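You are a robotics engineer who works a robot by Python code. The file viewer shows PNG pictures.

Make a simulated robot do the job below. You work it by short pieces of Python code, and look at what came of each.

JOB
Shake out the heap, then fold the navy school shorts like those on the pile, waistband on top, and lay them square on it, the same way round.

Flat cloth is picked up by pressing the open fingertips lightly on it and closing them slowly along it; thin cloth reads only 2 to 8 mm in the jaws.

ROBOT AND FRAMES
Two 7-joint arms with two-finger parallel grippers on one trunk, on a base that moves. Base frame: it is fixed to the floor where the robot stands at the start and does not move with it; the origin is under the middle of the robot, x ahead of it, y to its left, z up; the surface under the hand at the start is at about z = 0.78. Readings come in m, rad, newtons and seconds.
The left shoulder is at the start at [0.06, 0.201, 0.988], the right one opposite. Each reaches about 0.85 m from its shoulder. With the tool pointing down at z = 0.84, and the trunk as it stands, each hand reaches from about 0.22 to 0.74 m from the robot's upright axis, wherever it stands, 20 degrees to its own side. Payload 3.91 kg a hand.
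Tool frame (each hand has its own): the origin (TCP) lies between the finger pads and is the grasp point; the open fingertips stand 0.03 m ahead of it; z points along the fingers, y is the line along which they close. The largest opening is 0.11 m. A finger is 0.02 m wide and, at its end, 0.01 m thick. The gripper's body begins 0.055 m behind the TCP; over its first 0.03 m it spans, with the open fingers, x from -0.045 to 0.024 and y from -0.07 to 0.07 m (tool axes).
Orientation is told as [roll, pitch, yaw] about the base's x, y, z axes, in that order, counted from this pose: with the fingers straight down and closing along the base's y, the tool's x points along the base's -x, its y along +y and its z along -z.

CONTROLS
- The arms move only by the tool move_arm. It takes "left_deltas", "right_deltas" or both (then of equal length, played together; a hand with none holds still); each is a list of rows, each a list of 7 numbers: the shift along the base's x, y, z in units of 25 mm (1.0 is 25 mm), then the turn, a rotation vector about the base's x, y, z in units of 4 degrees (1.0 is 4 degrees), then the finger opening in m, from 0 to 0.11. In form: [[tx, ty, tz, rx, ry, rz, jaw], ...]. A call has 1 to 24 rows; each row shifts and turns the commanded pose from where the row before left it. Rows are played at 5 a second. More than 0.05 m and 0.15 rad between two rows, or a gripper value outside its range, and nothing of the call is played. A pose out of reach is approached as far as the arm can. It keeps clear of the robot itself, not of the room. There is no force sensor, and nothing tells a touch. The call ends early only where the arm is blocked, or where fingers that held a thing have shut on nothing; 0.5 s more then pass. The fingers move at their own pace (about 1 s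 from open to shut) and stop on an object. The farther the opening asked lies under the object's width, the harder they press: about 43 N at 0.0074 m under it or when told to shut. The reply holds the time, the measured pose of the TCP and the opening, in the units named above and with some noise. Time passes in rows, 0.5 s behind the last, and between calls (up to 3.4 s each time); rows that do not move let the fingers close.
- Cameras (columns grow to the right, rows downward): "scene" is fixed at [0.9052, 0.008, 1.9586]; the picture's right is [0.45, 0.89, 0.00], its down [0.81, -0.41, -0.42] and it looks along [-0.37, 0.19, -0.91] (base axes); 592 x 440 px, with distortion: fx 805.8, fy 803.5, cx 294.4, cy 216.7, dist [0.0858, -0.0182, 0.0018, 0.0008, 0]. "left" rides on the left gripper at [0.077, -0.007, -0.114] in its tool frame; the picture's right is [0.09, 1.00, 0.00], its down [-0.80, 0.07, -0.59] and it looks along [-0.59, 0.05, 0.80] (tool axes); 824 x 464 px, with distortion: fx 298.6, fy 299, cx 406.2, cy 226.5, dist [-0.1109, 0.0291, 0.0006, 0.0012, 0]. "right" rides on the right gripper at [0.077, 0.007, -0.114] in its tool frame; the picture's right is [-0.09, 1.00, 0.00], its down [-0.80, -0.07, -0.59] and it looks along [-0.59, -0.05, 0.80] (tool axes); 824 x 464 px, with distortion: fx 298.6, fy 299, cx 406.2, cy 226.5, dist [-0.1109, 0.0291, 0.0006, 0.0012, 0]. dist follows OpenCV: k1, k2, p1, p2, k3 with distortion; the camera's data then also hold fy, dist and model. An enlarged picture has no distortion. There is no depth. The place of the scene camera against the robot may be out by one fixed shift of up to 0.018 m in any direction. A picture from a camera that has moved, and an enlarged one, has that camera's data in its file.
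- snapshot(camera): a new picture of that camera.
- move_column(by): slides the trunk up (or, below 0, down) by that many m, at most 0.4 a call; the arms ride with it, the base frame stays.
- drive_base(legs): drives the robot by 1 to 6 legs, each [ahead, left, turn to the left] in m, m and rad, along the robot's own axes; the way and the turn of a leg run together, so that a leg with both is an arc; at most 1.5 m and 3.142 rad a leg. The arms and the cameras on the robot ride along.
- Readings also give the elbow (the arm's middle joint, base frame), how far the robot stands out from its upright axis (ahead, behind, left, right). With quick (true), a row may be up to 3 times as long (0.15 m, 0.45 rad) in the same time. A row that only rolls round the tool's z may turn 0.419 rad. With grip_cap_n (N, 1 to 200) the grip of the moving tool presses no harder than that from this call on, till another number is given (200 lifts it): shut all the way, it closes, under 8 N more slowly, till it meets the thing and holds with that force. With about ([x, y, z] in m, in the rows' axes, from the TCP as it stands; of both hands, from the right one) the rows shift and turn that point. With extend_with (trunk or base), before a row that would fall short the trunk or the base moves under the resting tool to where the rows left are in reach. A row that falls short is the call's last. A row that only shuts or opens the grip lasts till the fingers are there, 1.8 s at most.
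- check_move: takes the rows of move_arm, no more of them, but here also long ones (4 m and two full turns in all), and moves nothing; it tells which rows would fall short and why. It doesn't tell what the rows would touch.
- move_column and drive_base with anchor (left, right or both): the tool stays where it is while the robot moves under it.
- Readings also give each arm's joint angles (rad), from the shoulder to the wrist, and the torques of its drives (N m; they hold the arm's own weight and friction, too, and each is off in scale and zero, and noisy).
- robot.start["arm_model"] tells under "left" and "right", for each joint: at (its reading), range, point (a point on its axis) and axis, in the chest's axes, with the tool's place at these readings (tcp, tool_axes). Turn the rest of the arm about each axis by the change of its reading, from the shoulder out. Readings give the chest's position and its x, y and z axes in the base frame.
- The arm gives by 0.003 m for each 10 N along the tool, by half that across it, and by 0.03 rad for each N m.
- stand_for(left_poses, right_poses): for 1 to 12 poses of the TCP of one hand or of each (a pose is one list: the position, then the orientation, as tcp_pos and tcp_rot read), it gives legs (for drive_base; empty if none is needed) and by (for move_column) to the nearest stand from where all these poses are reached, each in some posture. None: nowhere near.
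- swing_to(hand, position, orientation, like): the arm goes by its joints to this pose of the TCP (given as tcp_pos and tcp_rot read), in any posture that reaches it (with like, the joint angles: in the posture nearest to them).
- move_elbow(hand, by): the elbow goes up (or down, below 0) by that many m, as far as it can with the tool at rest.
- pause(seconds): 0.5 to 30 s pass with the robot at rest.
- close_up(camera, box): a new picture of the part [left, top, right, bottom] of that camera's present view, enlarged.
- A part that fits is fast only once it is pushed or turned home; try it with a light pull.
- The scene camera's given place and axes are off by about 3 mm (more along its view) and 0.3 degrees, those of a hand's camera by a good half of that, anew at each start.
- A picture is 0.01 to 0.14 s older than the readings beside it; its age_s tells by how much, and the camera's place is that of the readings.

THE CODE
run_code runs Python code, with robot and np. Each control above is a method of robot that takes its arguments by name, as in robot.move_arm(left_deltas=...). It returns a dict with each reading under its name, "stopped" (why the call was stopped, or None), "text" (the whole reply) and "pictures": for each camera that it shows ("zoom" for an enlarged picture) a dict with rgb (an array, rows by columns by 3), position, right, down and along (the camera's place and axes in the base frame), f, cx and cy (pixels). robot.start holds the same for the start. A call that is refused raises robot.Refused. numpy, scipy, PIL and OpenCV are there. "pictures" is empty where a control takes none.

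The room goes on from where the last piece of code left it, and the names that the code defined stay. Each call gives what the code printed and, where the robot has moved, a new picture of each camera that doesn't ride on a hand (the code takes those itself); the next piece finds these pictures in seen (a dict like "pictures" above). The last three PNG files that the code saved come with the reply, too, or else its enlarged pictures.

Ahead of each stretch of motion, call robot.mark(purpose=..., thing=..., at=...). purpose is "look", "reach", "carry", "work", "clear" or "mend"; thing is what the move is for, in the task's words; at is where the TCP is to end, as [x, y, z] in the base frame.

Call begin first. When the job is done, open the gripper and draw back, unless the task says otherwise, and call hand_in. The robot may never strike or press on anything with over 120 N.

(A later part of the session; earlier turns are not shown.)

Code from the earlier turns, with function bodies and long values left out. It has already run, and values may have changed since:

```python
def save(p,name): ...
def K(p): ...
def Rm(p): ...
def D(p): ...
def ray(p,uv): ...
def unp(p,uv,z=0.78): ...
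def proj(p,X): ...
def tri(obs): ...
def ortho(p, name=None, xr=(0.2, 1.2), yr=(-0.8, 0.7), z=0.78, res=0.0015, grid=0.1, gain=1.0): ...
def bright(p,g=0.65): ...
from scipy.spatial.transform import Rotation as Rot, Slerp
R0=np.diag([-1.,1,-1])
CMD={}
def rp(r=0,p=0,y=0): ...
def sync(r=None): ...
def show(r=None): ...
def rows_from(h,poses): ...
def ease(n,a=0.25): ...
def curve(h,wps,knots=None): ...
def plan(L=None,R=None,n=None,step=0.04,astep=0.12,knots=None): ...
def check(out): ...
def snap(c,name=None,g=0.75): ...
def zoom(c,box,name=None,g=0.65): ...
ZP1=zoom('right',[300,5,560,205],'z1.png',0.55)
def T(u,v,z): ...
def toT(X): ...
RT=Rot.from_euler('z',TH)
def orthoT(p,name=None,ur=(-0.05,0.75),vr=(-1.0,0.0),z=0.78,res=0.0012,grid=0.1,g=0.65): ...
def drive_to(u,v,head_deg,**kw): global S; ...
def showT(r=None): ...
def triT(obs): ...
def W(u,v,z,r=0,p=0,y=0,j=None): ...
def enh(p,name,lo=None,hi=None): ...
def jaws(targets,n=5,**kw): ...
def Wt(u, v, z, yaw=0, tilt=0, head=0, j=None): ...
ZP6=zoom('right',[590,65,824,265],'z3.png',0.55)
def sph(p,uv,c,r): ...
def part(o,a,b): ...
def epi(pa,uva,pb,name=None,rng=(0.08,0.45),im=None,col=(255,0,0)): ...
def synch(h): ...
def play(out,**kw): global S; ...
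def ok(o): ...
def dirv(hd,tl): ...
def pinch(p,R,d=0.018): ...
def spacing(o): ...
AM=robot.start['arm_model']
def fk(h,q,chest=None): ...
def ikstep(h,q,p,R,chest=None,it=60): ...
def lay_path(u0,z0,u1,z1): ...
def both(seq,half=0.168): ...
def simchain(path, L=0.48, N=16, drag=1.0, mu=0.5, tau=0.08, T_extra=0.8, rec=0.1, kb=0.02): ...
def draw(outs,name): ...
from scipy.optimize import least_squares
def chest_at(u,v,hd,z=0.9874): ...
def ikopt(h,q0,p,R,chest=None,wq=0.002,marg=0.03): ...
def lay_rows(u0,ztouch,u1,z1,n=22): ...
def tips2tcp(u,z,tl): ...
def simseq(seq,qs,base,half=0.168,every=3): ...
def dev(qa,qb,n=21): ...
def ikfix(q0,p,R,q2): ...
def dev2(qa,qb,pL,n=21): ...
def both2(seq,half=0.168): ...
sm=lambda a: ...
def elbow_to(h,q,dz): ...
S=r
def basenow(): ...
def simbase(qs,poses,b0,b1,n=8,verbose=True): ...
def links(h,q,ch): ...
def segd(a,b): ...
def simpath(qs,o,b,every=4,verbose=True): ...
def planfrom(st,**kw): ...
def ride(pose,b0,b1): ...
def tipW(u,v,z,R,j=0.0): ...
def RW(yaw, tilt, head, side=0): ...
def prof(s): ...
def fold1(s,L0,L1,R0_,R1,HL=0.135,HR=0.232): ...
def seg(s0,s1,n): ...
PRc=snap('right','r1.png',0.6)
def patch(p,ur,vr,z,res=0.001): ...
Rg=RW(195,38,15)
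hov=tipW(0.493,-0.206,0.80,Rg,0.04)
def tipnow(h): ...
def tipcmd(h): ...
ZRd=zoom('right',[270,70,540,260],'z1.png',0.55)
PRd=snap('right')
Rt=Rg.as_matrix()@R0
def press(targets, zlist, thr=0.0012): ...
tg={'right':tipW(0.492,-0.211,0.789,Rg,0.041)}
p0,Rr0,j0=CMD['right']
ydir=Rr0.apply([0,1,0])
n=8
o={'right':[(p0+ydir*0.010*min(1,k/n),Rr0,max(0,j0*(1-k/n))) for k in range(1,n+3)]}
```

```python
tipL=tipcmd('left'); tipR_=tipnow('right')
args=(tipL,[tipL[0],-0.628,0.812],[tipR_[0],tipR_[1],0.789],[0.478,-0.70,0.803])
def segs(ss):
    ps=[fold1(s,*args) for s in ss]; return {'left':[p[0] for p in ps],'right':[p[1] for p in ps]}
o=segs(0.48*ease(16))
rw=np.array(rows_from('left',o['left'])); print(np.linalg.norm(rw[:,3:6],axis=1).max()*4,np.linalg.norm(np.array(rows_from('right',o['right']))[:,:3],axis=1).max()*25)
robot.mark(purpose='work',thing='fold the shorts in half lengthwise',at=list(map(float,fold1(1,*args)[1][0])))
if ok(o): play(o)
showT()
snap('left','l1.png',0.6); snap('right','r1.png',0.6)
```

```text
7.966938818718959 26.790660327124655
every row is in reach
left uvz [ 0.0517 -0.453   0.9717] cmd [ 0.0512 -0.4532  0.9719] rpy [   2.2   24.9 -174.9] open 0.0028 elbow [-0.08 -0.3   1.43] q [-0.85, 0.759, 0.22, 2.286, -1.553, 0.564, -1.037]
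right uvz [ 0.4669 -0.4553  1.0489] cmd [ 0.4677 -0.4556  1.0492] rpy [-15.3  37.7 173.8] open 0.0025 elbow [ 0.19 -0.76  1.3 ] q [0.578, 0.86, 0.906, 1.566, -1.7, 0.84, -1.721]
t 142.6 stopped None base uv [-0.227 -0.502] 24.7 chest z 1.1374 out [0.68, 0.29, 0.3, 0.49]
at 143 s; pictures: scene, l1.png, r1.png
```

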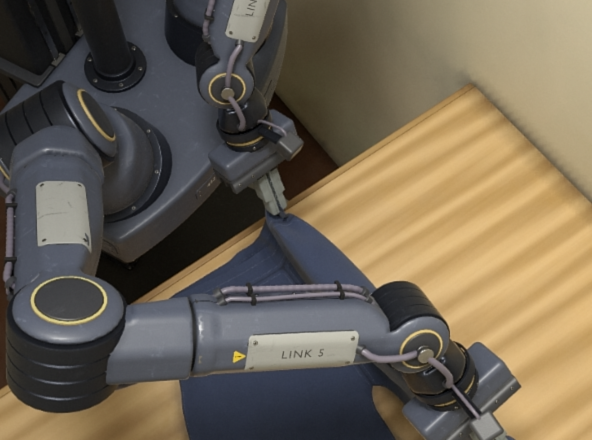

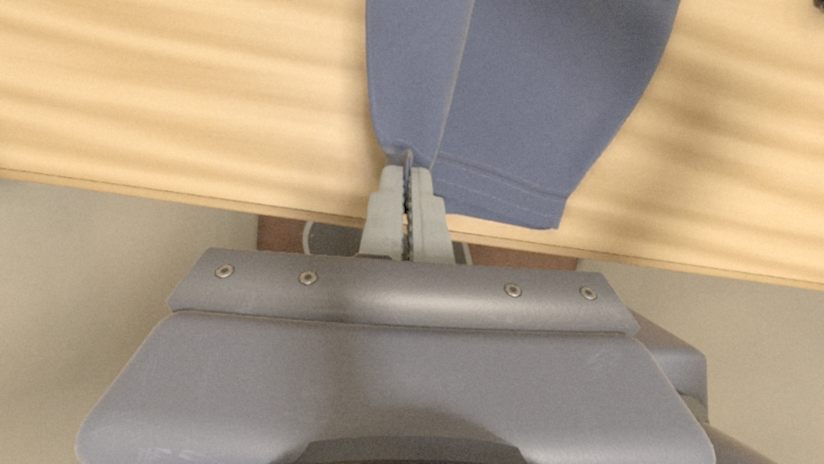

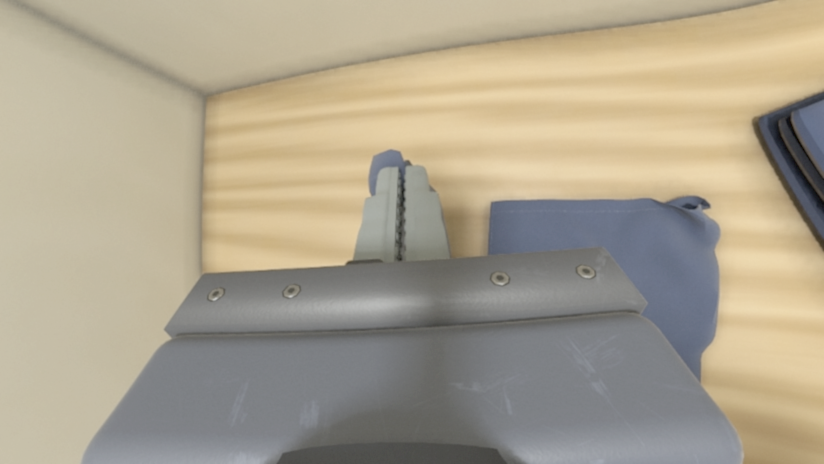

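```python
PRe=snap('right'); PLe=snap('left')
keep={h:list(CMD[h]) for h in CMD}
robot.mark(purpose='work',thing='fold the shorts in half lengthwise',at=list(map(float,fold1(1,*args)[1][0])))
r=drive_to(-0.27,-0.62,10,anchor='both'); showT(); print([(np.array(S[h+'_tcp_pos'])-keep[h][0]).round(4) for h in keep])
zoom('right',[330,120,480,220],'z1.png',0.55)
orthoT(PRe,'o1.png',ur=(0.25,0.6),vr=(-0.85,-0.4),res=0.0006,z=0.784,grid=0.05)
orthoT(PLe,'o2.png',ur=(0.0,0.3),vr=(-0.8,-0.35),res=0.0006,z=0.784,grid=0.05)
```

```text
leg [-0.07648376 -0.09995371] -0.2574248081051227
left uvz [ 0.052  -0.4515  0.9723] cmd [ 0.052  -0.4515  0.9723] rpy [   2.4   24.9 -175.1] open 0.0028 elbow [-0.11 -0.35  1.44] q [-0.433, 0.473, -0.065, 2.485, -1.941, 0.379, -1.035]
right uvz [ 0.4682 -0.4527  1.0488] cmd [ 0.4682 -0.4527  1.0488] rpy [-15.   37.5 173.8] open 0.0025 elbow [ 0.15 -0.74  1.22] q [-0.113, 1.356, 0.89, 0.745, -1.63, 0.981, -2.063]
t 146.5 stopped None base uv [-0.266 -0.622] 10.2 chest z 1.1375 out [0.78, 0.29, 0.32, 0.29]
[array([0.0005, 0.0018, 0.0004]), array([-0.    ,  0.0029, -0.0004])]
at 147 s; pictures: scene, z1.png, o1.png, o2.png
```

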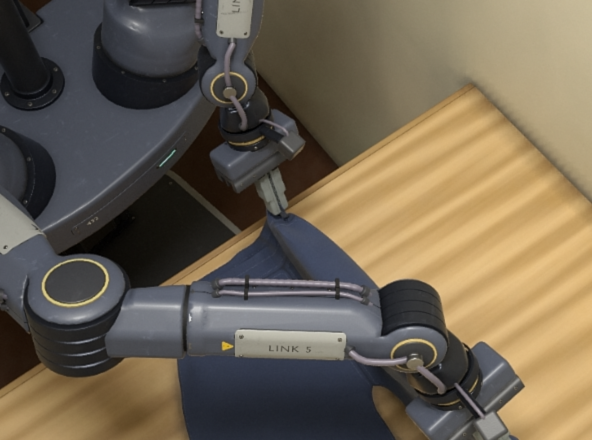

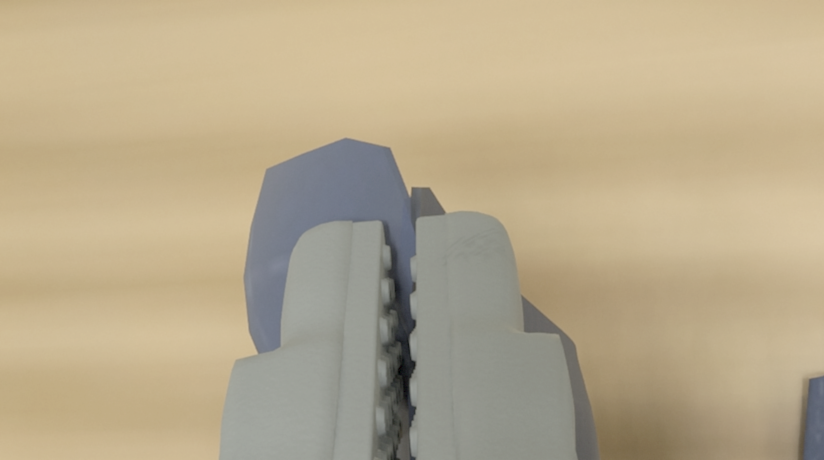

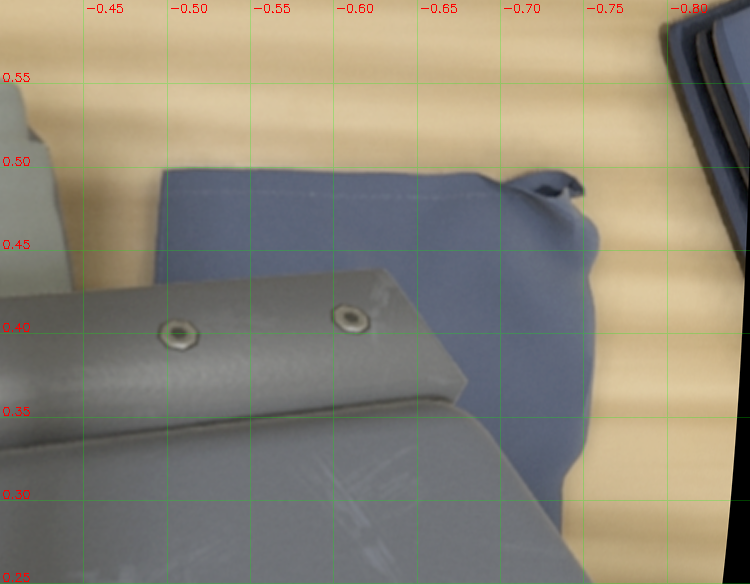

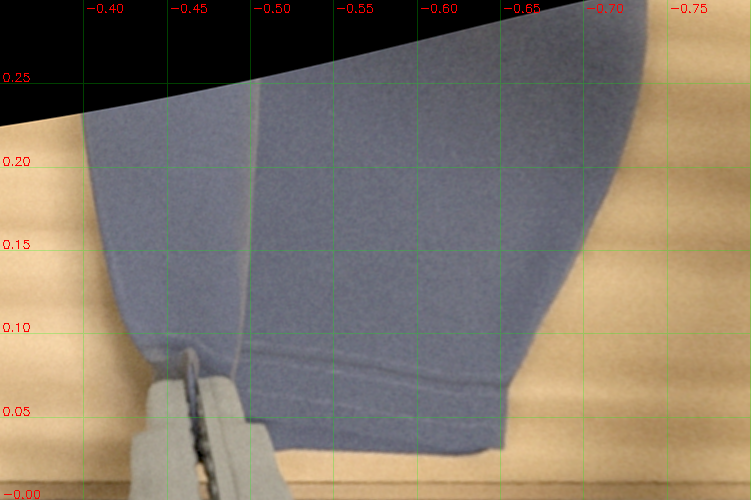

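```python
print(tipnow('left'),tipnow('right'))
Lw=[tipW(0.064,-0.50,0.925,RW(-196,25,0)),tipW(0.060,-0.565,0.89,RW(-228,25,0)),tipW(0.055,-0.622,0.845,RW(-260,25,0)),tipW(0.052,-0.634,0.803,RW(-270,25,0))]
Rw=[tipW(0.484,-0.495,0.988,RW(180,38,0,14)),tipW(0.482,-0.59,0.92,RW(176,38,-4,20)),tipW(0.479,-0.682,0.85,RW(172,38,-8,25)),tipW(0.478,-0.70,0.805,RW(171,38,-9,27))]
o=plan(L=Lw,R=Rw,knots=[0,0.2,0.5,0.8,1],step=0.028,astep=0.13); print(len(o['left']))
robot.mark(purpose='work',thing='fold the shorts in half lengthwise',at=list(map(float,Rw[-1][0])))
if ok(o): play(o)
showT()
PLf=snap('left','l1.png',0.6); PRf=snap('right','r1.png',0.6)
orthoT(snap('scene'),'o1.png',ur=(-0.05,0.55),vr=(-0.9,-0.3),res=0.0008,z=0.79,grid=0.05)
```

```text
[ 0.06469499 -0.45171596  0.94511789] [ 0.48654447 -0.44687753  1.02580283]
19
every row is in reach
left uvz [ 0.0393 -0.6351  0.8299] cmd [ 0.0393 -0.634   0.8302] rpy [-25.   -0.   89.9] open 0.0025 elbow [-0.03 -0.59  1.32] q [-0.969, 1.264, -0.054, 2.122, -2.121, 0.531, -1.841]
right uvz [ 0.4596 -0.7097  0.8269] cmd [ 0.4598 -0.7082  0.8274] rpy [-31.2  29.5 153.4] open 0.0025 elbow [ 0.13 -0.95  1.13] q [0.593, 1.386, 0.75, 1.237, -1.965, 0.421, -1.621]
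t 150.7 stopped None base uv [-0.266 -0.621] 10.2 chest z 1.1373 out [0.73, 0.29, 0.3, 0.48]
at 151 s; pictures: scene, l1.png, r1.png, o1.png
```

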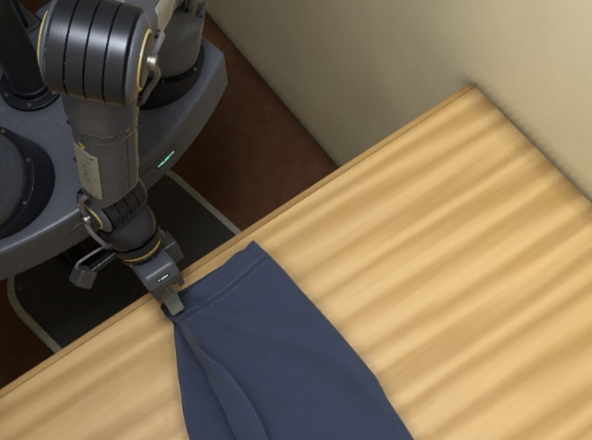

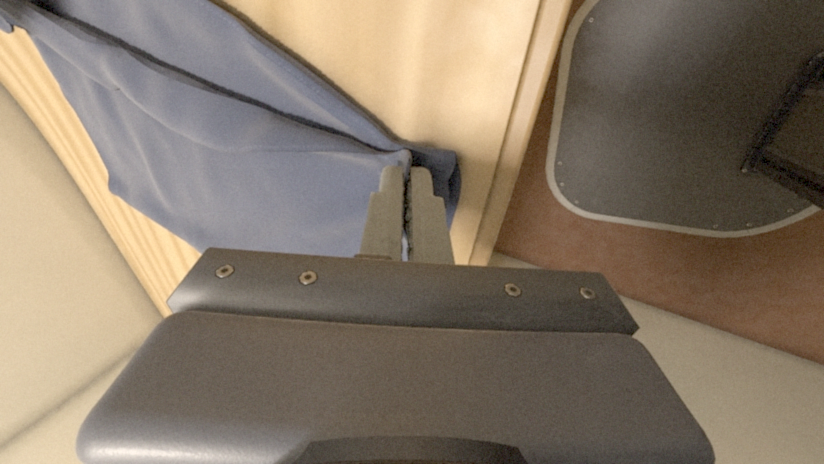

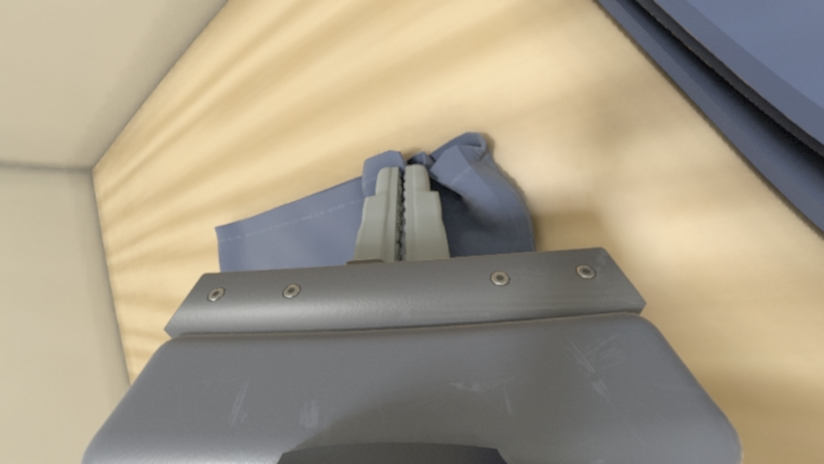

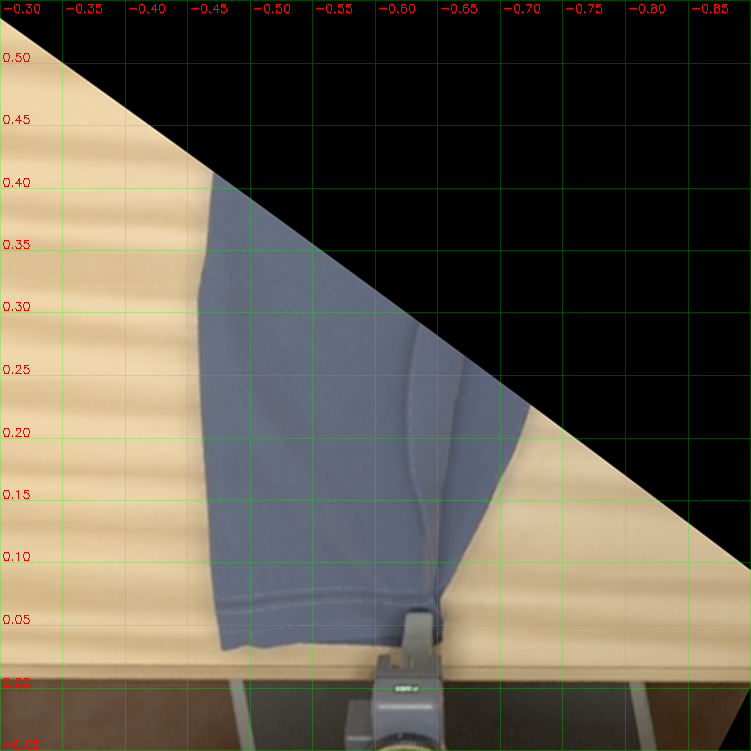

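```python
Rw=[tipW(0.478,-0.705,0.803,RW(171,38,-9,15),0.016),tipW(0.478,-0.722,0.797,RW(172,38,-8,0),0.024),tipW(0.479,-0.775,0.795,RW(174,38,-6,0),0.024),tipW(0.46,-0.775,0.86,RW(176,38,-4,0),0.03),tipW(0.36,-0.70,0.98,RW(180,35,0,0),0.05)]
o=plan(R=Rw,knots=[0,0.13,0.28,0.55,0.72,1],n=20)
p0,Rr0,_=CMD['right']; o['right']=[(p0,Rr0,0.014),(p0,Rr0,0.016)]+[(p,R,max(j,0.016)) for p,R,j in o['right']]
print(np.linalg.norm(np.array(rows_from('right',o['right']))[:,:3],axis=1).max()*25,np.linalg.norm(np.array(rows_from('right',o['right']))[:,3:6],axis=1).max()*4)
robot.mark(purpose='work',thing='smooth the folded hem corner outward',at=list(map(float,Rw[2][0])))
if ok(o): play(o)
showT()
PLg=snap('left','l1.png',0.6); PRg=snap('right','r1.png',0.6)
orthoT(PRg,'o1.png',ur=(0.2,0.6),vr=(-0.9,-0.4),res=0.0007,z=0.788,grid=0.05)
```

```text
33.728839114465984 6.167455002453252
every row is in reach
left uvz [ 0.0394 -0.6351  0.8302] cmd [ 0.0393 -0.634   0.8302] rpy [-25.    0.1  89.9] open 0.0025 elbow [-0.03 -0.59  1.32] q [-0.977, 1.267, -0.063, 2.119, -2.129, 0.522, -1.827]
right uvz [ 0.3422 -0.7015  1.0043] cmd [ 0.3428 -0.7     1.0046] rpy [ -0.4  35.2 179.7] open 0.0505 elbow [ 0.08 -0.94  1.31] q [0.445, 0.845, 0.785, 1.78, -1.766, 0.902, -1.695]
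t 156.0 stopped None base uv [-0.266 -0.621] 10.2 chest z 1.1385 out [0.62, 0.29, 0.3, 0.46]
at 156 s; pictures: scene, l1.png, r1.png, o1.png
```

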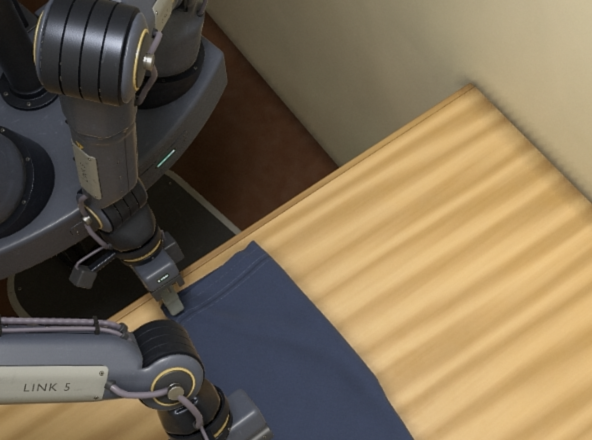

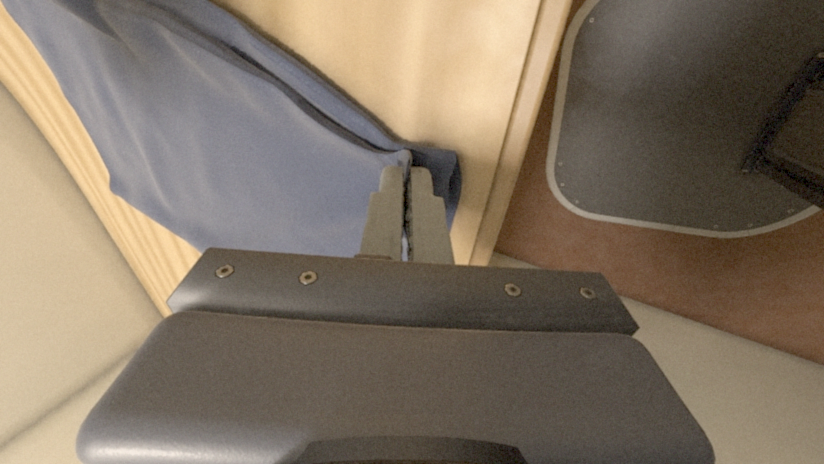

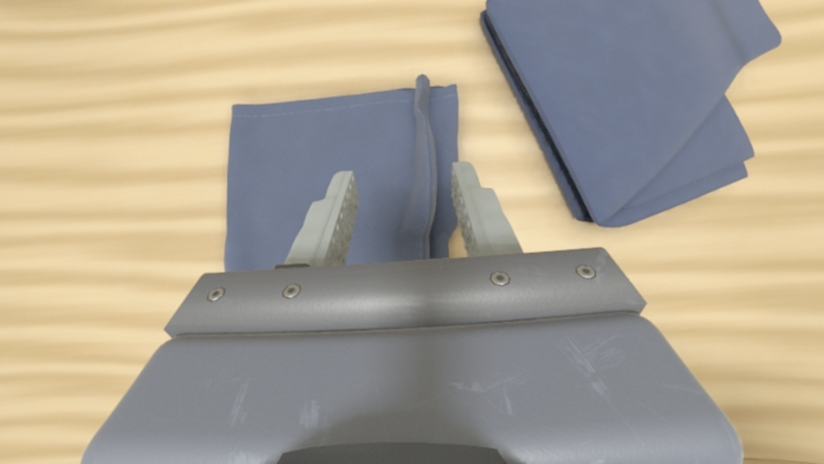

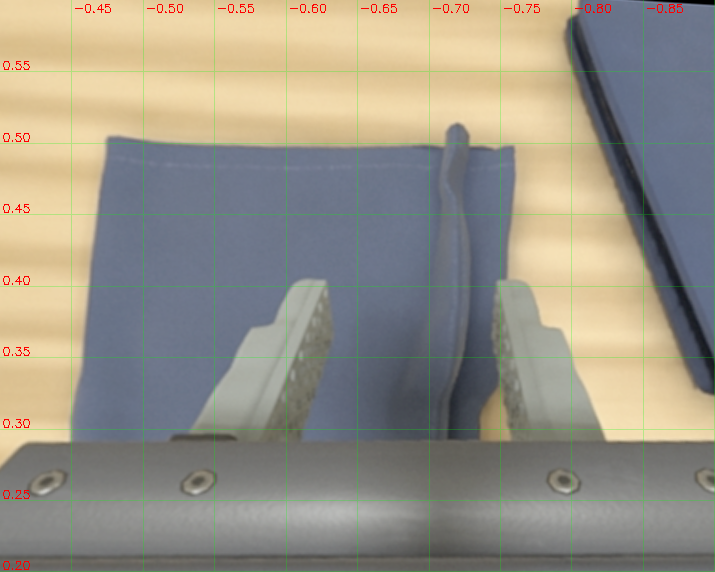

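```python
PLg=snap('left','l1.png',0.6); PRg=snap('right')
zoom('right',[330,55,520,270],'z1.png',0.55)
orthoT(PRg,'o1.png',ur=(0.2,0.6),vr=(-0.9,-0.4),res=0.0007,z=0.788,grid=0.05)
```

```text
at 156 s; pictures: l1.png, z1.png, o1.png
```

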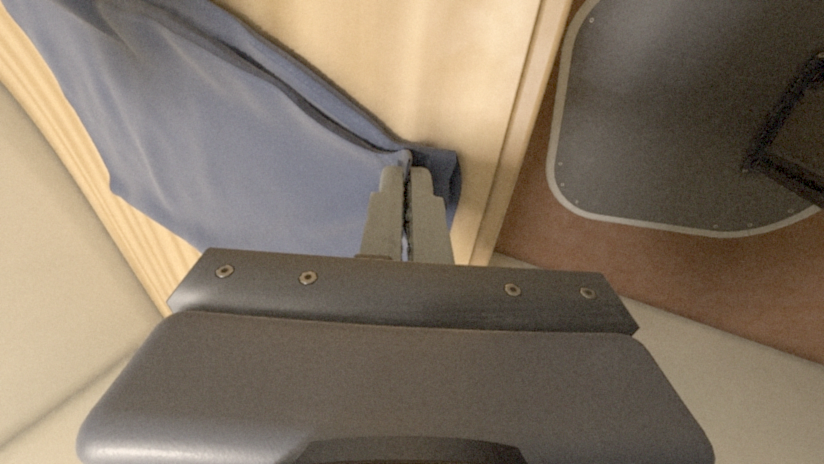

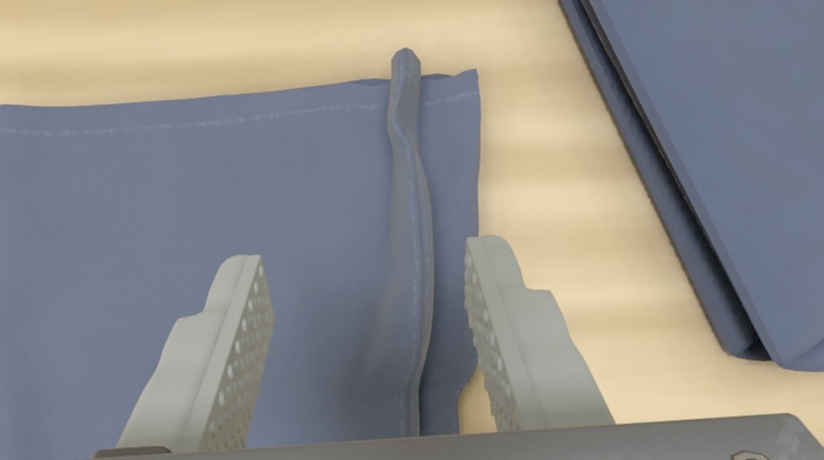

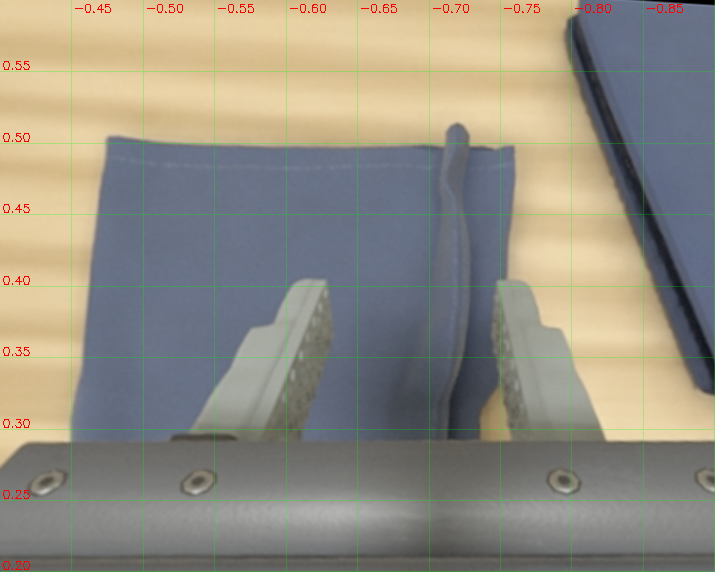

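```python
Rs=RW(90,30,90)
Rw=[tipW(0.355,-0.655,0.87,RW(100,28,80),0.11),tipW(0.355,-0.672,0.80,Rs,0.11),tipW(0.355,-0.705,0.7945,Rs,0.11),tipW(0.355,-0.768,0.7935,Rs,0.11),tipW(0.34,-0.78,0.85,RW(90,22,90),0.11),tipW(0.24,-0.72,0.96,RW(90,5,90),0.07)]
o1=plan(R=Rw[:2],step=0.035,astep=0.14)
o2=planfrom({'right':Rw[1]},R=Rw[2:],knots=[0,0.2,0.55,0.72,1],n=15)
o={'right':o1['right']+o2['right']}; print(len(o1['right']),np.linalg.norm(np.array(rows_from('right',o['right']))[:,:3],axis=1).max()*25)
qs={h:np.array(S[h+'_joint angles']) for h in ('left','right')}; simpath(qs,o,basenow(),every=8)
robot.mark(purpose='work',thing='smooth the upright hip edge flat',at=list(map(float,Rw[3][0])))
if ok(o): play(o)
showT()
PLh=snap('left','l1.png',0.6); PRh=snap('right','r1.png',0.6)
orthoT(PRh,'o1.png',ur=(0.0,0.6),vr=(-0.9,-0.4),res=0.0007,z=0.788,grid=0.05)
```

```text
17 42.23806240573396
0 [('right', [0.43, 0.86, 0.79, 1.74, -1.72, 0.92, -1.7])]
8 [('right', [0.48, 1.06, 0.9, 1.43, -1.22, 1.0, -1.39])]
16 [('right', [0.65, 1.42, 0.91, 1.15, -0.95, 0.92, -1.17])]
24 [('right', [0.82, 1.39, 0.95, 1.12, -0.91, 1.01, -1.36])]
31 [('right', [0.57, 0.82, 0.88, 1.73, -1.0, 1.12, -0.66])]
max err 0.0001 arm gap (np.float64(0.052), 31, (1, 6)) left elbow v max -0.595 right elbow v min -1.02
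every row is in reach
left uvz [ 0.0394 -0.6352  0.8302] cmd [ 0.0393 -0.634   0.8302] rpy [-25.    0.1  89.9] open 0.0025 elbow [-0.03 -0.59  1.32] q [-0.979, 1.264, -0.065, 2.121, -2.128, 0.52, -1.829]
right uvz [ 0.2398 -0.7242  0.99  ] cmd [ 0.24   -0.7226  0.9899] rpy [ 0.  -4.9 90. ] open 0.0701 elbow [ 0.07 -0.97  1.31] q [0.567, 0.801, 0.871, 1.742, -0.991, 1.112, -0.66]
t 163.5 stopped None base uv [-0.266 -0.621] 10.2 chest z 1.1376 out [0.54, 0.29, 0.3, 0.49]
at 164 s; pictures: scene, l1.png, r1.png, o1.png
```

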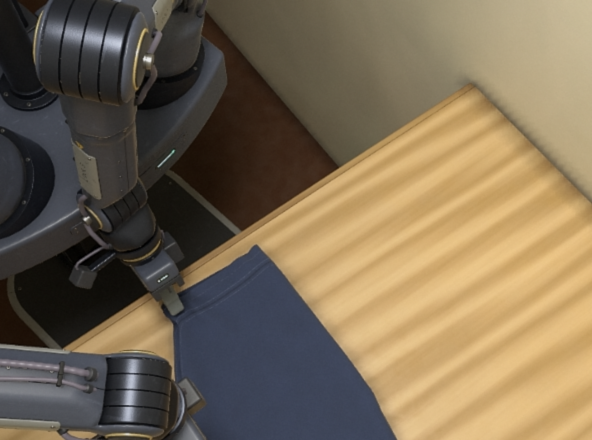

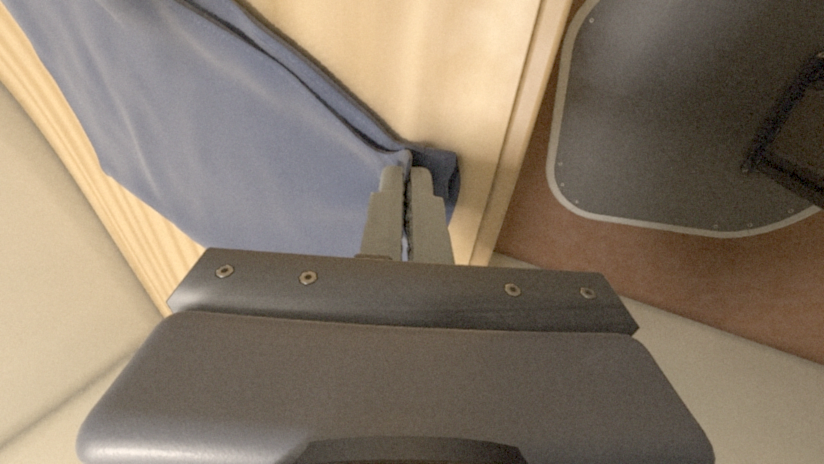

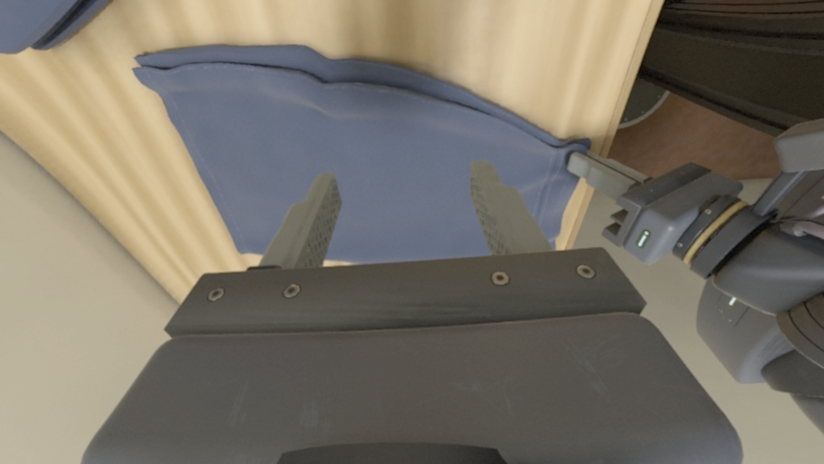

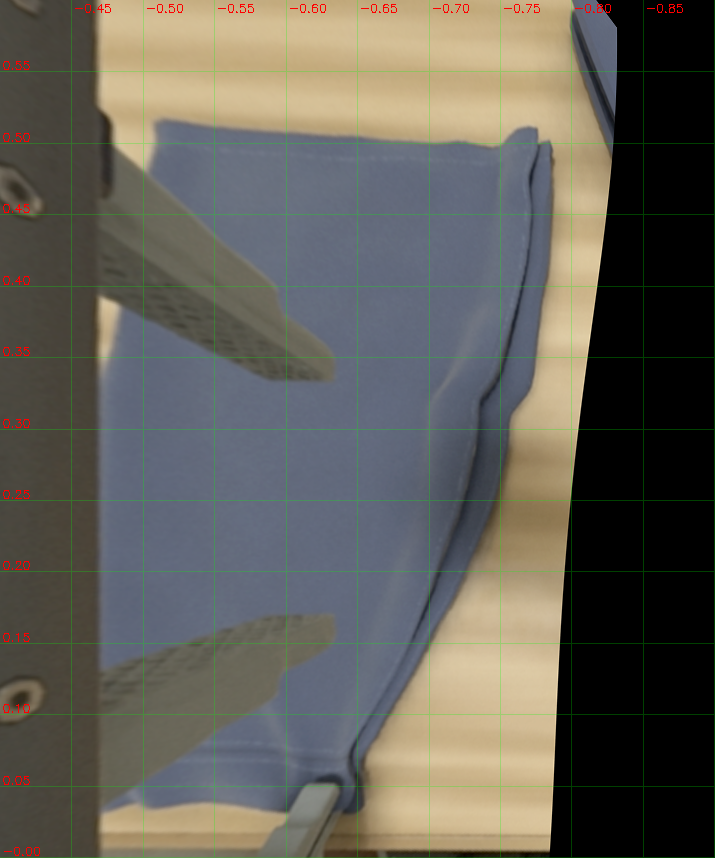

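```python
ZRh=zoom('right',[120,25,380,150],'z1.png',0.5)
ZRh2=zoom('right',[350,45,620,260],'z2.png',0.5)
ZLh=zoom('left',[120,0,480,200],'z3.png',0.5)
```

```text
at 164 s; pictures: z1.png, z2.png, z3.png
```

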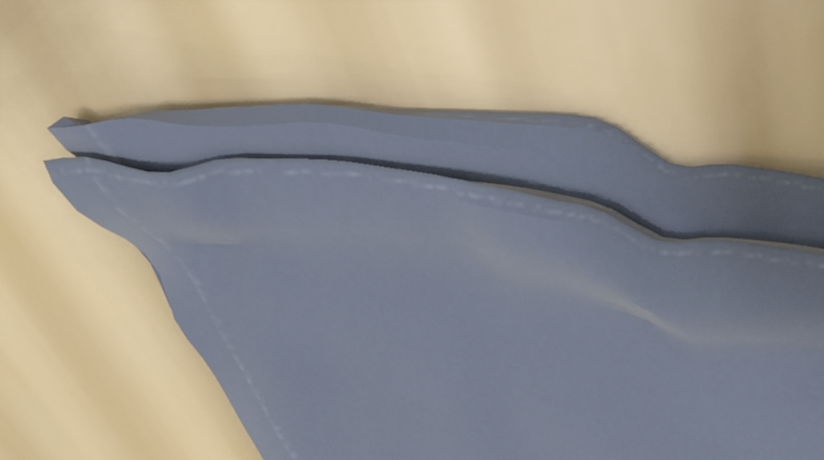

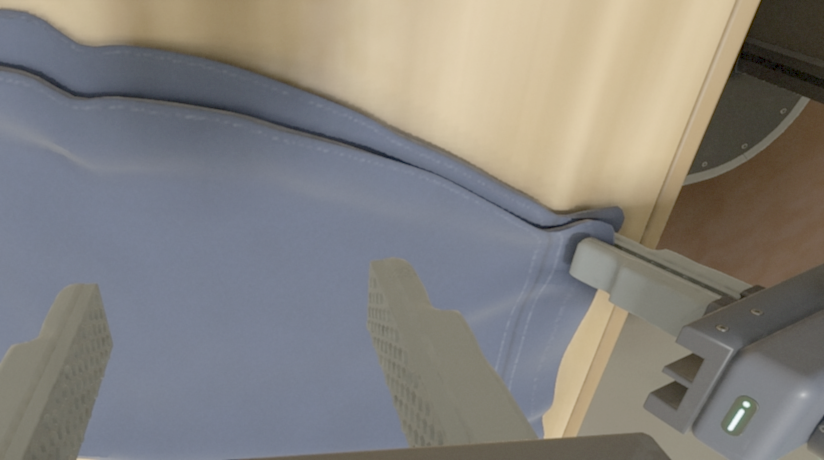

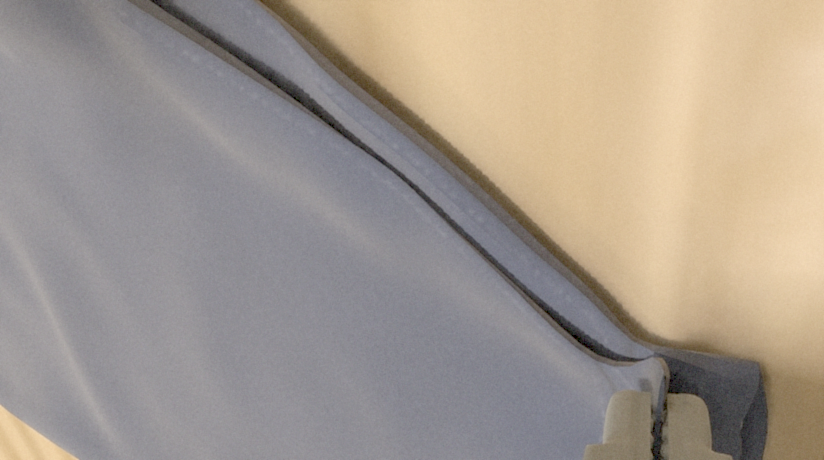

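```python
orthoT(ZP6,'o1.png',ur=(0.28,0.72),vr=(-1.16,-0.76),res=0.0006,z=0.818,grid=0.05,g=0.55)
orthoT(ZP1,'o2.png',ur=(0.28,0.72),vr=(-1.16,-0.76),res=0.0006,z=0.818,grid=0.05,g=0.55)
def edgeW(h,uc,v,zc,w,tl,spl=10):
    # pose from the place (uc, zc) of the upper finger's pad corner, at opening w
    sg=1 if h=='left' else -1; R=RW(-90*sg-sg*spl,tl,-sg*spl); up=R.apply([0,sg*1.0,0])
    tip=T(uc,v,zc)-up*w/2
    return (tip+R.apply([0,0,0.03]),R,w)
b0=basenow(); qs0={h:np.array(S[h+'_joint angles']) for h in ('left','right')}
upL=[tipW(0.03,-0.632,0.85,RW(-270,24,0),0.03),tipW(0.10,-0.56,0.93,RW(-200,20,0),0.05),tipW(0.20,-0.47,0.95,RW(-130,20,0),0.08)]
oL=plan(L=upL,astep=0.14); qs=simpath(qs0,oL,b0,every=99); print(len(oL['left']))
for b3,tl in (([-0.48,-0.565,0,b0[3]],48),([-0.50,-0.565,0,b0[3]],52)):
    st={'left':ride(upL[-1],b0,b3),'right':ride(CMD['right'],b0,b3)}; print([toT(st[h][0]).round(2) for h in st])
    o=planfrom(st,L=[edgeW('left',0.062,-0.492,0.79,0.11,tl)],R=[edgeW('right',0.062,-0.632,0.79,0.11,tl)]); q2=simpath(qs,o,b3,every=99)
    st={h:o[h][-1] for h in o}
    o=planfrom(st,L=[edgeW('left',-0.002,-0.492,0.79,0.0,tl)],R=[edgeW('right',-0.002,-0.632,0.79,0.0,tl)]); q2=simpath(q2,o,b3,every=99)
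print(RT.inv().apply(edgeW('left',0,0,0,0,45)[1].apply([0,1,0])),RT.inv().apply(edgeW('right',0,0,0,0,45)[1].apply([0,-1,0])))
```

```text
0 [('left', [-1.01, 1.21, -0.07, 2.15, -2.08, 0.49, -1.86])]
22 [('left', [-0.51, 0.7, -0.21, 1.94, -0.73, 0.37, -1.48])]
max err 0.0002 arm gap (np.float64(0.051), 1, (1, 6)) left elbow v max -0.39 right elbow v min -0.974
23
[array([-0.  , -0.5 ,  0.98]), array([-0.  , -0.75,  0.99])]
0 [('left', [-0.54, 0.73, -0.26, 1.96, -0.75, 0.29, -1.42]), ('right', [0.55, 0.82, 0.85, 1.77, -1.05, 1.05, -0.63])]
9 [('left', [-0.73, 1.65, -0.66, 1.93, 0.08, -0.91, -1.01]), ('right', [-0.15, 1.41, -0.04, 1.91, -2.86, 1.0, 1.17])]
max err 0.0162 arm gap (np.float64(0.037), 9, (0, 0)) left elbow v max -0.385 right elbow v min -0.968
0 [('left', [-0.78, 1.6, -0.65, 2.01, 0.09, -0.93, -1.01]), ('right', [-0.1, 1.36, 0.03, 2.0, -2.86, 1.04, 1.11])]
1 [('left', [-0.82, 1.55, -0.65, 2.09, 0.09, -0.94, -1.01]), ('right', [-0.06, 1.31, 0.09, 2.08, -2.86, 1.09, 1.06])]
max err 0.0116 arm gap (np.float64(0.049), 0, (0, 0)) left elbow v max -0.59 right elbow v min -0.778
[array([-0.02, -0.5 ,  0.98]), array([-0.02, -0.75,  0.99])]
0 [('left', [-0.54, 0.73, -0.26, 1.95, -0.75, 0.28, -1.42]), ('right', [0.55, 0.82, 0.85, 1.77, -1.05, 1.05, -0.63])]
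9 [('left', [-0.69, 1.69, -0.66, 1.86, 0.12, -0.95, -1.04]), ('right', [-0.59, 1.6, -0.47, 1.84, -2.86, 0.95, 1.77])]
max err 0.0197 arm gap (np.float64(-0.096), 9, (0, 0)) left elbow v max -0.386 right elbow v min -0.968
0 [('left', [-0.74, 1.63, -0.65, 1.95, 0.13, -0.97, -1.04]), ('right', [-0.49, 1.47, -0.34, 1.93, -2.86, 1.01, 1.59])]
1 [('left', [-0.79, 1.58, -0.65, 2.04, 0.13, -0.99, -1.04]), ('right', [-0.4, 1.38, -0.22, 2.02, -2.86, 1.06, 1.45])]
max err 0.017 arm gap (np.float64(-0.061), 0, (0, 0)) left elbow v max -0.586 right elbow v min -0.669
[ 0.69636424 -0.1227878   0.70710678] [0.69636424 0.1227878  0.70710678]
at 164 s; pictures: o1.png, o2.png
```

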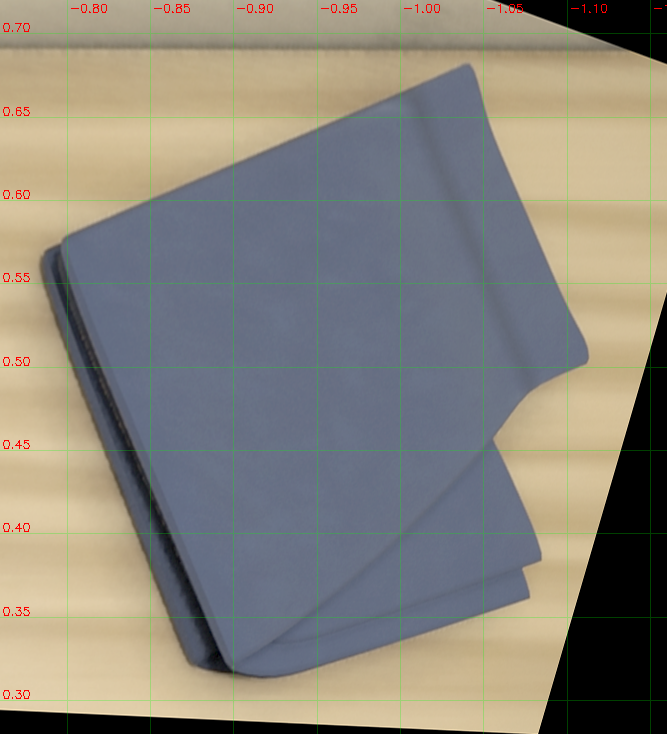

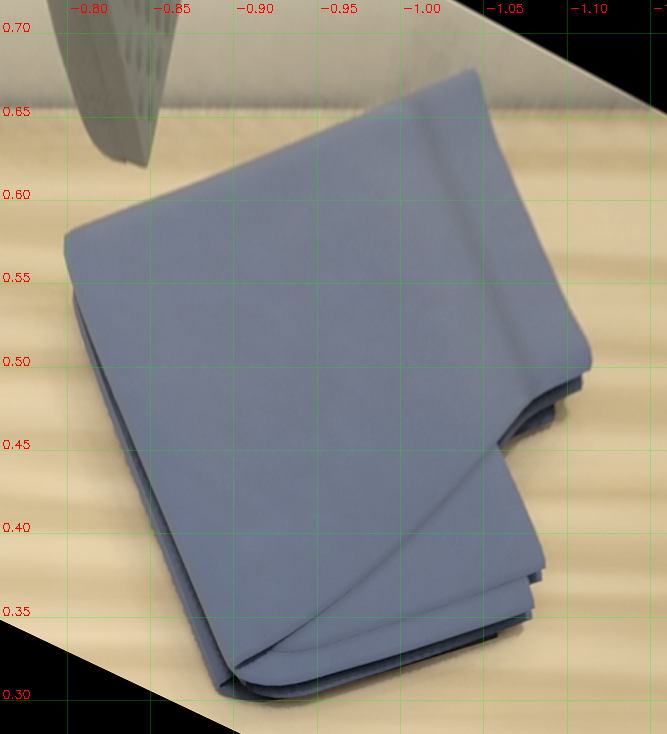

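```python
def ikel(h,q0,pose,ch,ely,w=0.3):
    rg=np.array(AM[h]['range']); Rt=pose[1].as_matrix()@R0
    def f(q):
        t,Rc,p,_=fk(h,q,ch); y=(ch[1].T@(p[3]-ch[0]))[1]
        return np.r_[pose[0]-t,0.3*Rot.from_matrix(Rt@Rc.T).as_rotvec(),0.05*(abs(y)-ely),0.0005*(q-q0)]
    s=least_squares(f,np.array(q0,float),bounds=(rg[:,0]+0.03,rg[:,1]-0.03)); return s.x,np.linalg.norm(s.fun[:6])
vL,vR=-0.497,-0.632
def clampW(h,u,v,z,tl,j,spl=10):
    sg=1 if h=='left' else -1; return tipW(u,v,z,RW(-90*sg-sg*spl,tl,-sg*spl),j)
b3=[-0.51,-0.575,0,b0[3]]; b4=[-0.38,-0.575,0,b0[3]]
hovL=clampW('left',0.0,vL+0.01,0.86,40,0.11); hovR=clampW('right',0.0,vR-0.01,0.86,40,0.11)
for ely in (0.38,0.42):
    qs={}
    for h,p in (('left',hovL),('right',hovR)):
        qs[h],e=ikel(h,[0.3,1.1,0.7,1.8,-1.8,0.8,0.0],p,chest_at(*b3),ely); print(h,qs[h].round(2),round(e,4),toT(fk(h,qs[h],chest_at(*b3))[2][3]).round(2))
    st={'left':hovL,'right':hovR}
    for Lw,Rw,b in (([edgeW('left',0.068,vL,0.786,0.11,50)],[edgeW('right',0.068,vR,0.786,0.11,50)],b3),
        ([edgeW('left',0.003,vL,0.786,0.11,55),clampW('left',-0.005,vL,0.785,60,0.0)],[edgeW('right',0.003,vR,0.786,0.11,55),clampW('right',-0.005,vR,0.785,60,0.0)],b3),
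        ([clampW('left',-0.025,vL,1.02,15,0.0)],[clampW('right',-0.025,vR,1.02,15,0.0)],b3),
        (None,None,b4),
        ([clampW('left',0.215,vL,0.81,-12,0.0,0)],[clampW('right',0.215,vR,0.81,-12,0.0,0)],b4)):
        if Lw is None:
            qs=simbase(qs,st,b3,b4); continue
        o=planfrom(st,L=Lw,R=Rw,step=0.02); qs=simpath(qs,o,b,every=99); st={h:o[h][-1] for h in o}
```

```text
left [ 0.48  1.2   0.73  2.08 -2.49  1.    0.2 ] 0.0 [-0.17 -0.2   1.2 ]
right [ 0.5   1.32  0.84  2.06 -2.48  1.12  0.1 ] 0.0 [-0.16 -0.95  1.16]
0 [('left', [0.49, 1.23, 0.72, 2.07, -2.53, 1.01, 0.21]), ('right', [0.51, 1.34, 0.83, 2.05, -2.52, 1.12, 0.11])]
7 [('left', [-0.05, 1.41, 0.02, 1.8, -2.86, 0.93, 1.04]), ('right', [-0.18, 1.44, -0.08, 1.78, -2.86, 0.92, 1.2])]
max err 0.0246 arm gap (np.float64(0.05), 7, (2, 2)) left elbow v max -0.195 right elbow v min -0.954
0 [('left', [-0.34, 1.48, -0.26, 1.83, -2.86, 0.95, 1.43]), ('right', [-0.36, 1.49, -0.25, 1.81, -2.86, 0.94, 1.44])]
8 [('left', [-1.1, 2.0, -0.88, 2.0, -2.85, 1.05, 2.61]), ('right', [-0.97, 1.82, -0.73, 1.98, -2.82, 1.06, 2.3])]
max err 0.0258 arm gap (np.float64(-0.106), 1, (0, 0)) left elbow v max -0.469 right elbow v min -0.674
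0 [('left', [-1.05, 1.91, -0.83, 2.02, -2.86, 1.06, 2.5]), ('right', [-0.98, 1.78, -0.74, 2.0, -2.86, 1.04, 2.31])]
15 [('left', [-0.0, 0.6, 0.49, 1.82, -0.91, 0.87, -0.75]), ('right', [-0.28, 0.59, 0.19, 1.8, -0.72, 0.78, -0.84])]
max err 0.0187 arm gap (np.float64(-0.101), 1, (0, 0)) left elbow v max -0.273 right elbow v min -0.825
base move left [-0.07  0.35  0.54  2.24 -0.9   0.76 -0.49] 0.0 elbow [-0.21 -0.27  1.44] max v -0.273
base move right [-0.44  0.36  0.19  2.21 -0.77  0.69 -0.54] 0.0 elbow [-0.21 -0.84  1.45] max v -0.826
0 [('left', [-0.07, 0.37, 0.53, 2.23, -0.9, 0.76, -0.49]), ('right', [-0.43, 0.38, 0.19, 2.19, -0.77, 0.69, -0.55])]
20 [('left', [0.0, 1.47, 0.41, 0.74, -0.76, 1.33, -1.1]), ('right', [-0.1, 1.48, 0.21, 0.7, -0.53, 1.3, -1.15])]
max err 0.0001 arm gap (np.float64(0.035), 20, (1, 1)) left elbow v max -0.274 right elbow v min -0.836
left [ 0.7   1.46  1.02  2.08 -2.52  1.22 -0.13] 0.0 [-0.19 -0.16  1.1 ]
right [ 0.69  1.58  1.09  2.06 -2.55  1.32 -0.19] 0.0 [-0.19 -0.98  1.06]
0 [('left', [0.71, 1.48, 1.0, 2.07, -2.56, 1.21, -0.12]), ('right', [0.69, 1.6, 1.07, 2.05, -2.59, 1.31, -0.19])]
7 [('left', [-0.05, 1.41, 0.02, 1.8, -2.86, 0.93, 1.04]), ('right', [-0.18, 1.44, -0.08, 1.78, -2.86, 0.92, 1.2])]
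max err 0.0246 arm gap (np.float64(0.05), 7, (2, 2)) left elbow v max -0.158 right elbow v min -0.976
0 [('left', [-0.34, 1.48, -0.26, 1.83, -2.86, 0.95, 1.43]), ('right', [-0.36, 1.49, -0.25, 1.81, -2.86, 0.94, 1.44])]
8 [('left', [-1.1, 2.0, -0.88, 2.0, -2.85, 1.05, 2.61]), ('right', [-0.97, 1.82, -0.73, 1.98, -2.82, 1.06, 2.3])]
max err 0.0258 arm gap (np.float64(-0.106), 1, (0, 0)) left elbow v max -0.469 right elbow v min -0.674
0 [('left', [-1.05, 1.91, -0.83, 2.02, -2.86, 1.06, 2.5]), ('right', [-0.98, 1.78, -0.74, 2.0, -2.86, 1.04, 2.31])]
15 [('left', [-0.0, 0.6, 0.49, 1.82, -0.91, 0.87, -0.75]), ('right', [-0.28, 0.59, 0.19, 1.8, -0.72, 0.78, -0.84])]
max err 0.0187 arm gap (np.float64(-0.101), 1, (0, 0)) left elbow v max -0.273 right elbow v min -0.825
base move left [-0.07  0.35  0.54  2.24 -0.9   0.76 -0.49] 0.0 elbow [-0.21 -0.27  1.44] max v -0.273
base move right [-0.44  0.36  0.19  2.21 -0.77  0.69 -0.54] 0.0 elbow [-0.21 -0.84  1.45] max v -0.826
0 [('left', [-0.07, 0.37, 0.53, 2.23, -0.9, 0.76, -0.49]), ('right', [-0.43, 0.38, 0.19, 2.19, -0.77, 0.69, -0.55])]
20 [('left', [0.0, 1.47, 0.41, 0.74, -0.76, 1.33, -1.1]), ('right', [-0.1, 1.48, 0.21, 0.7, -0.53, 1.3, -1.15])]
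max err 0.0001 arm gap (np.float64(0.035), 20, (1, 1)) left elbow v max -0.274 right elbow v min -0.836
at 164 s; pictures: none, as the robot has not moved
```

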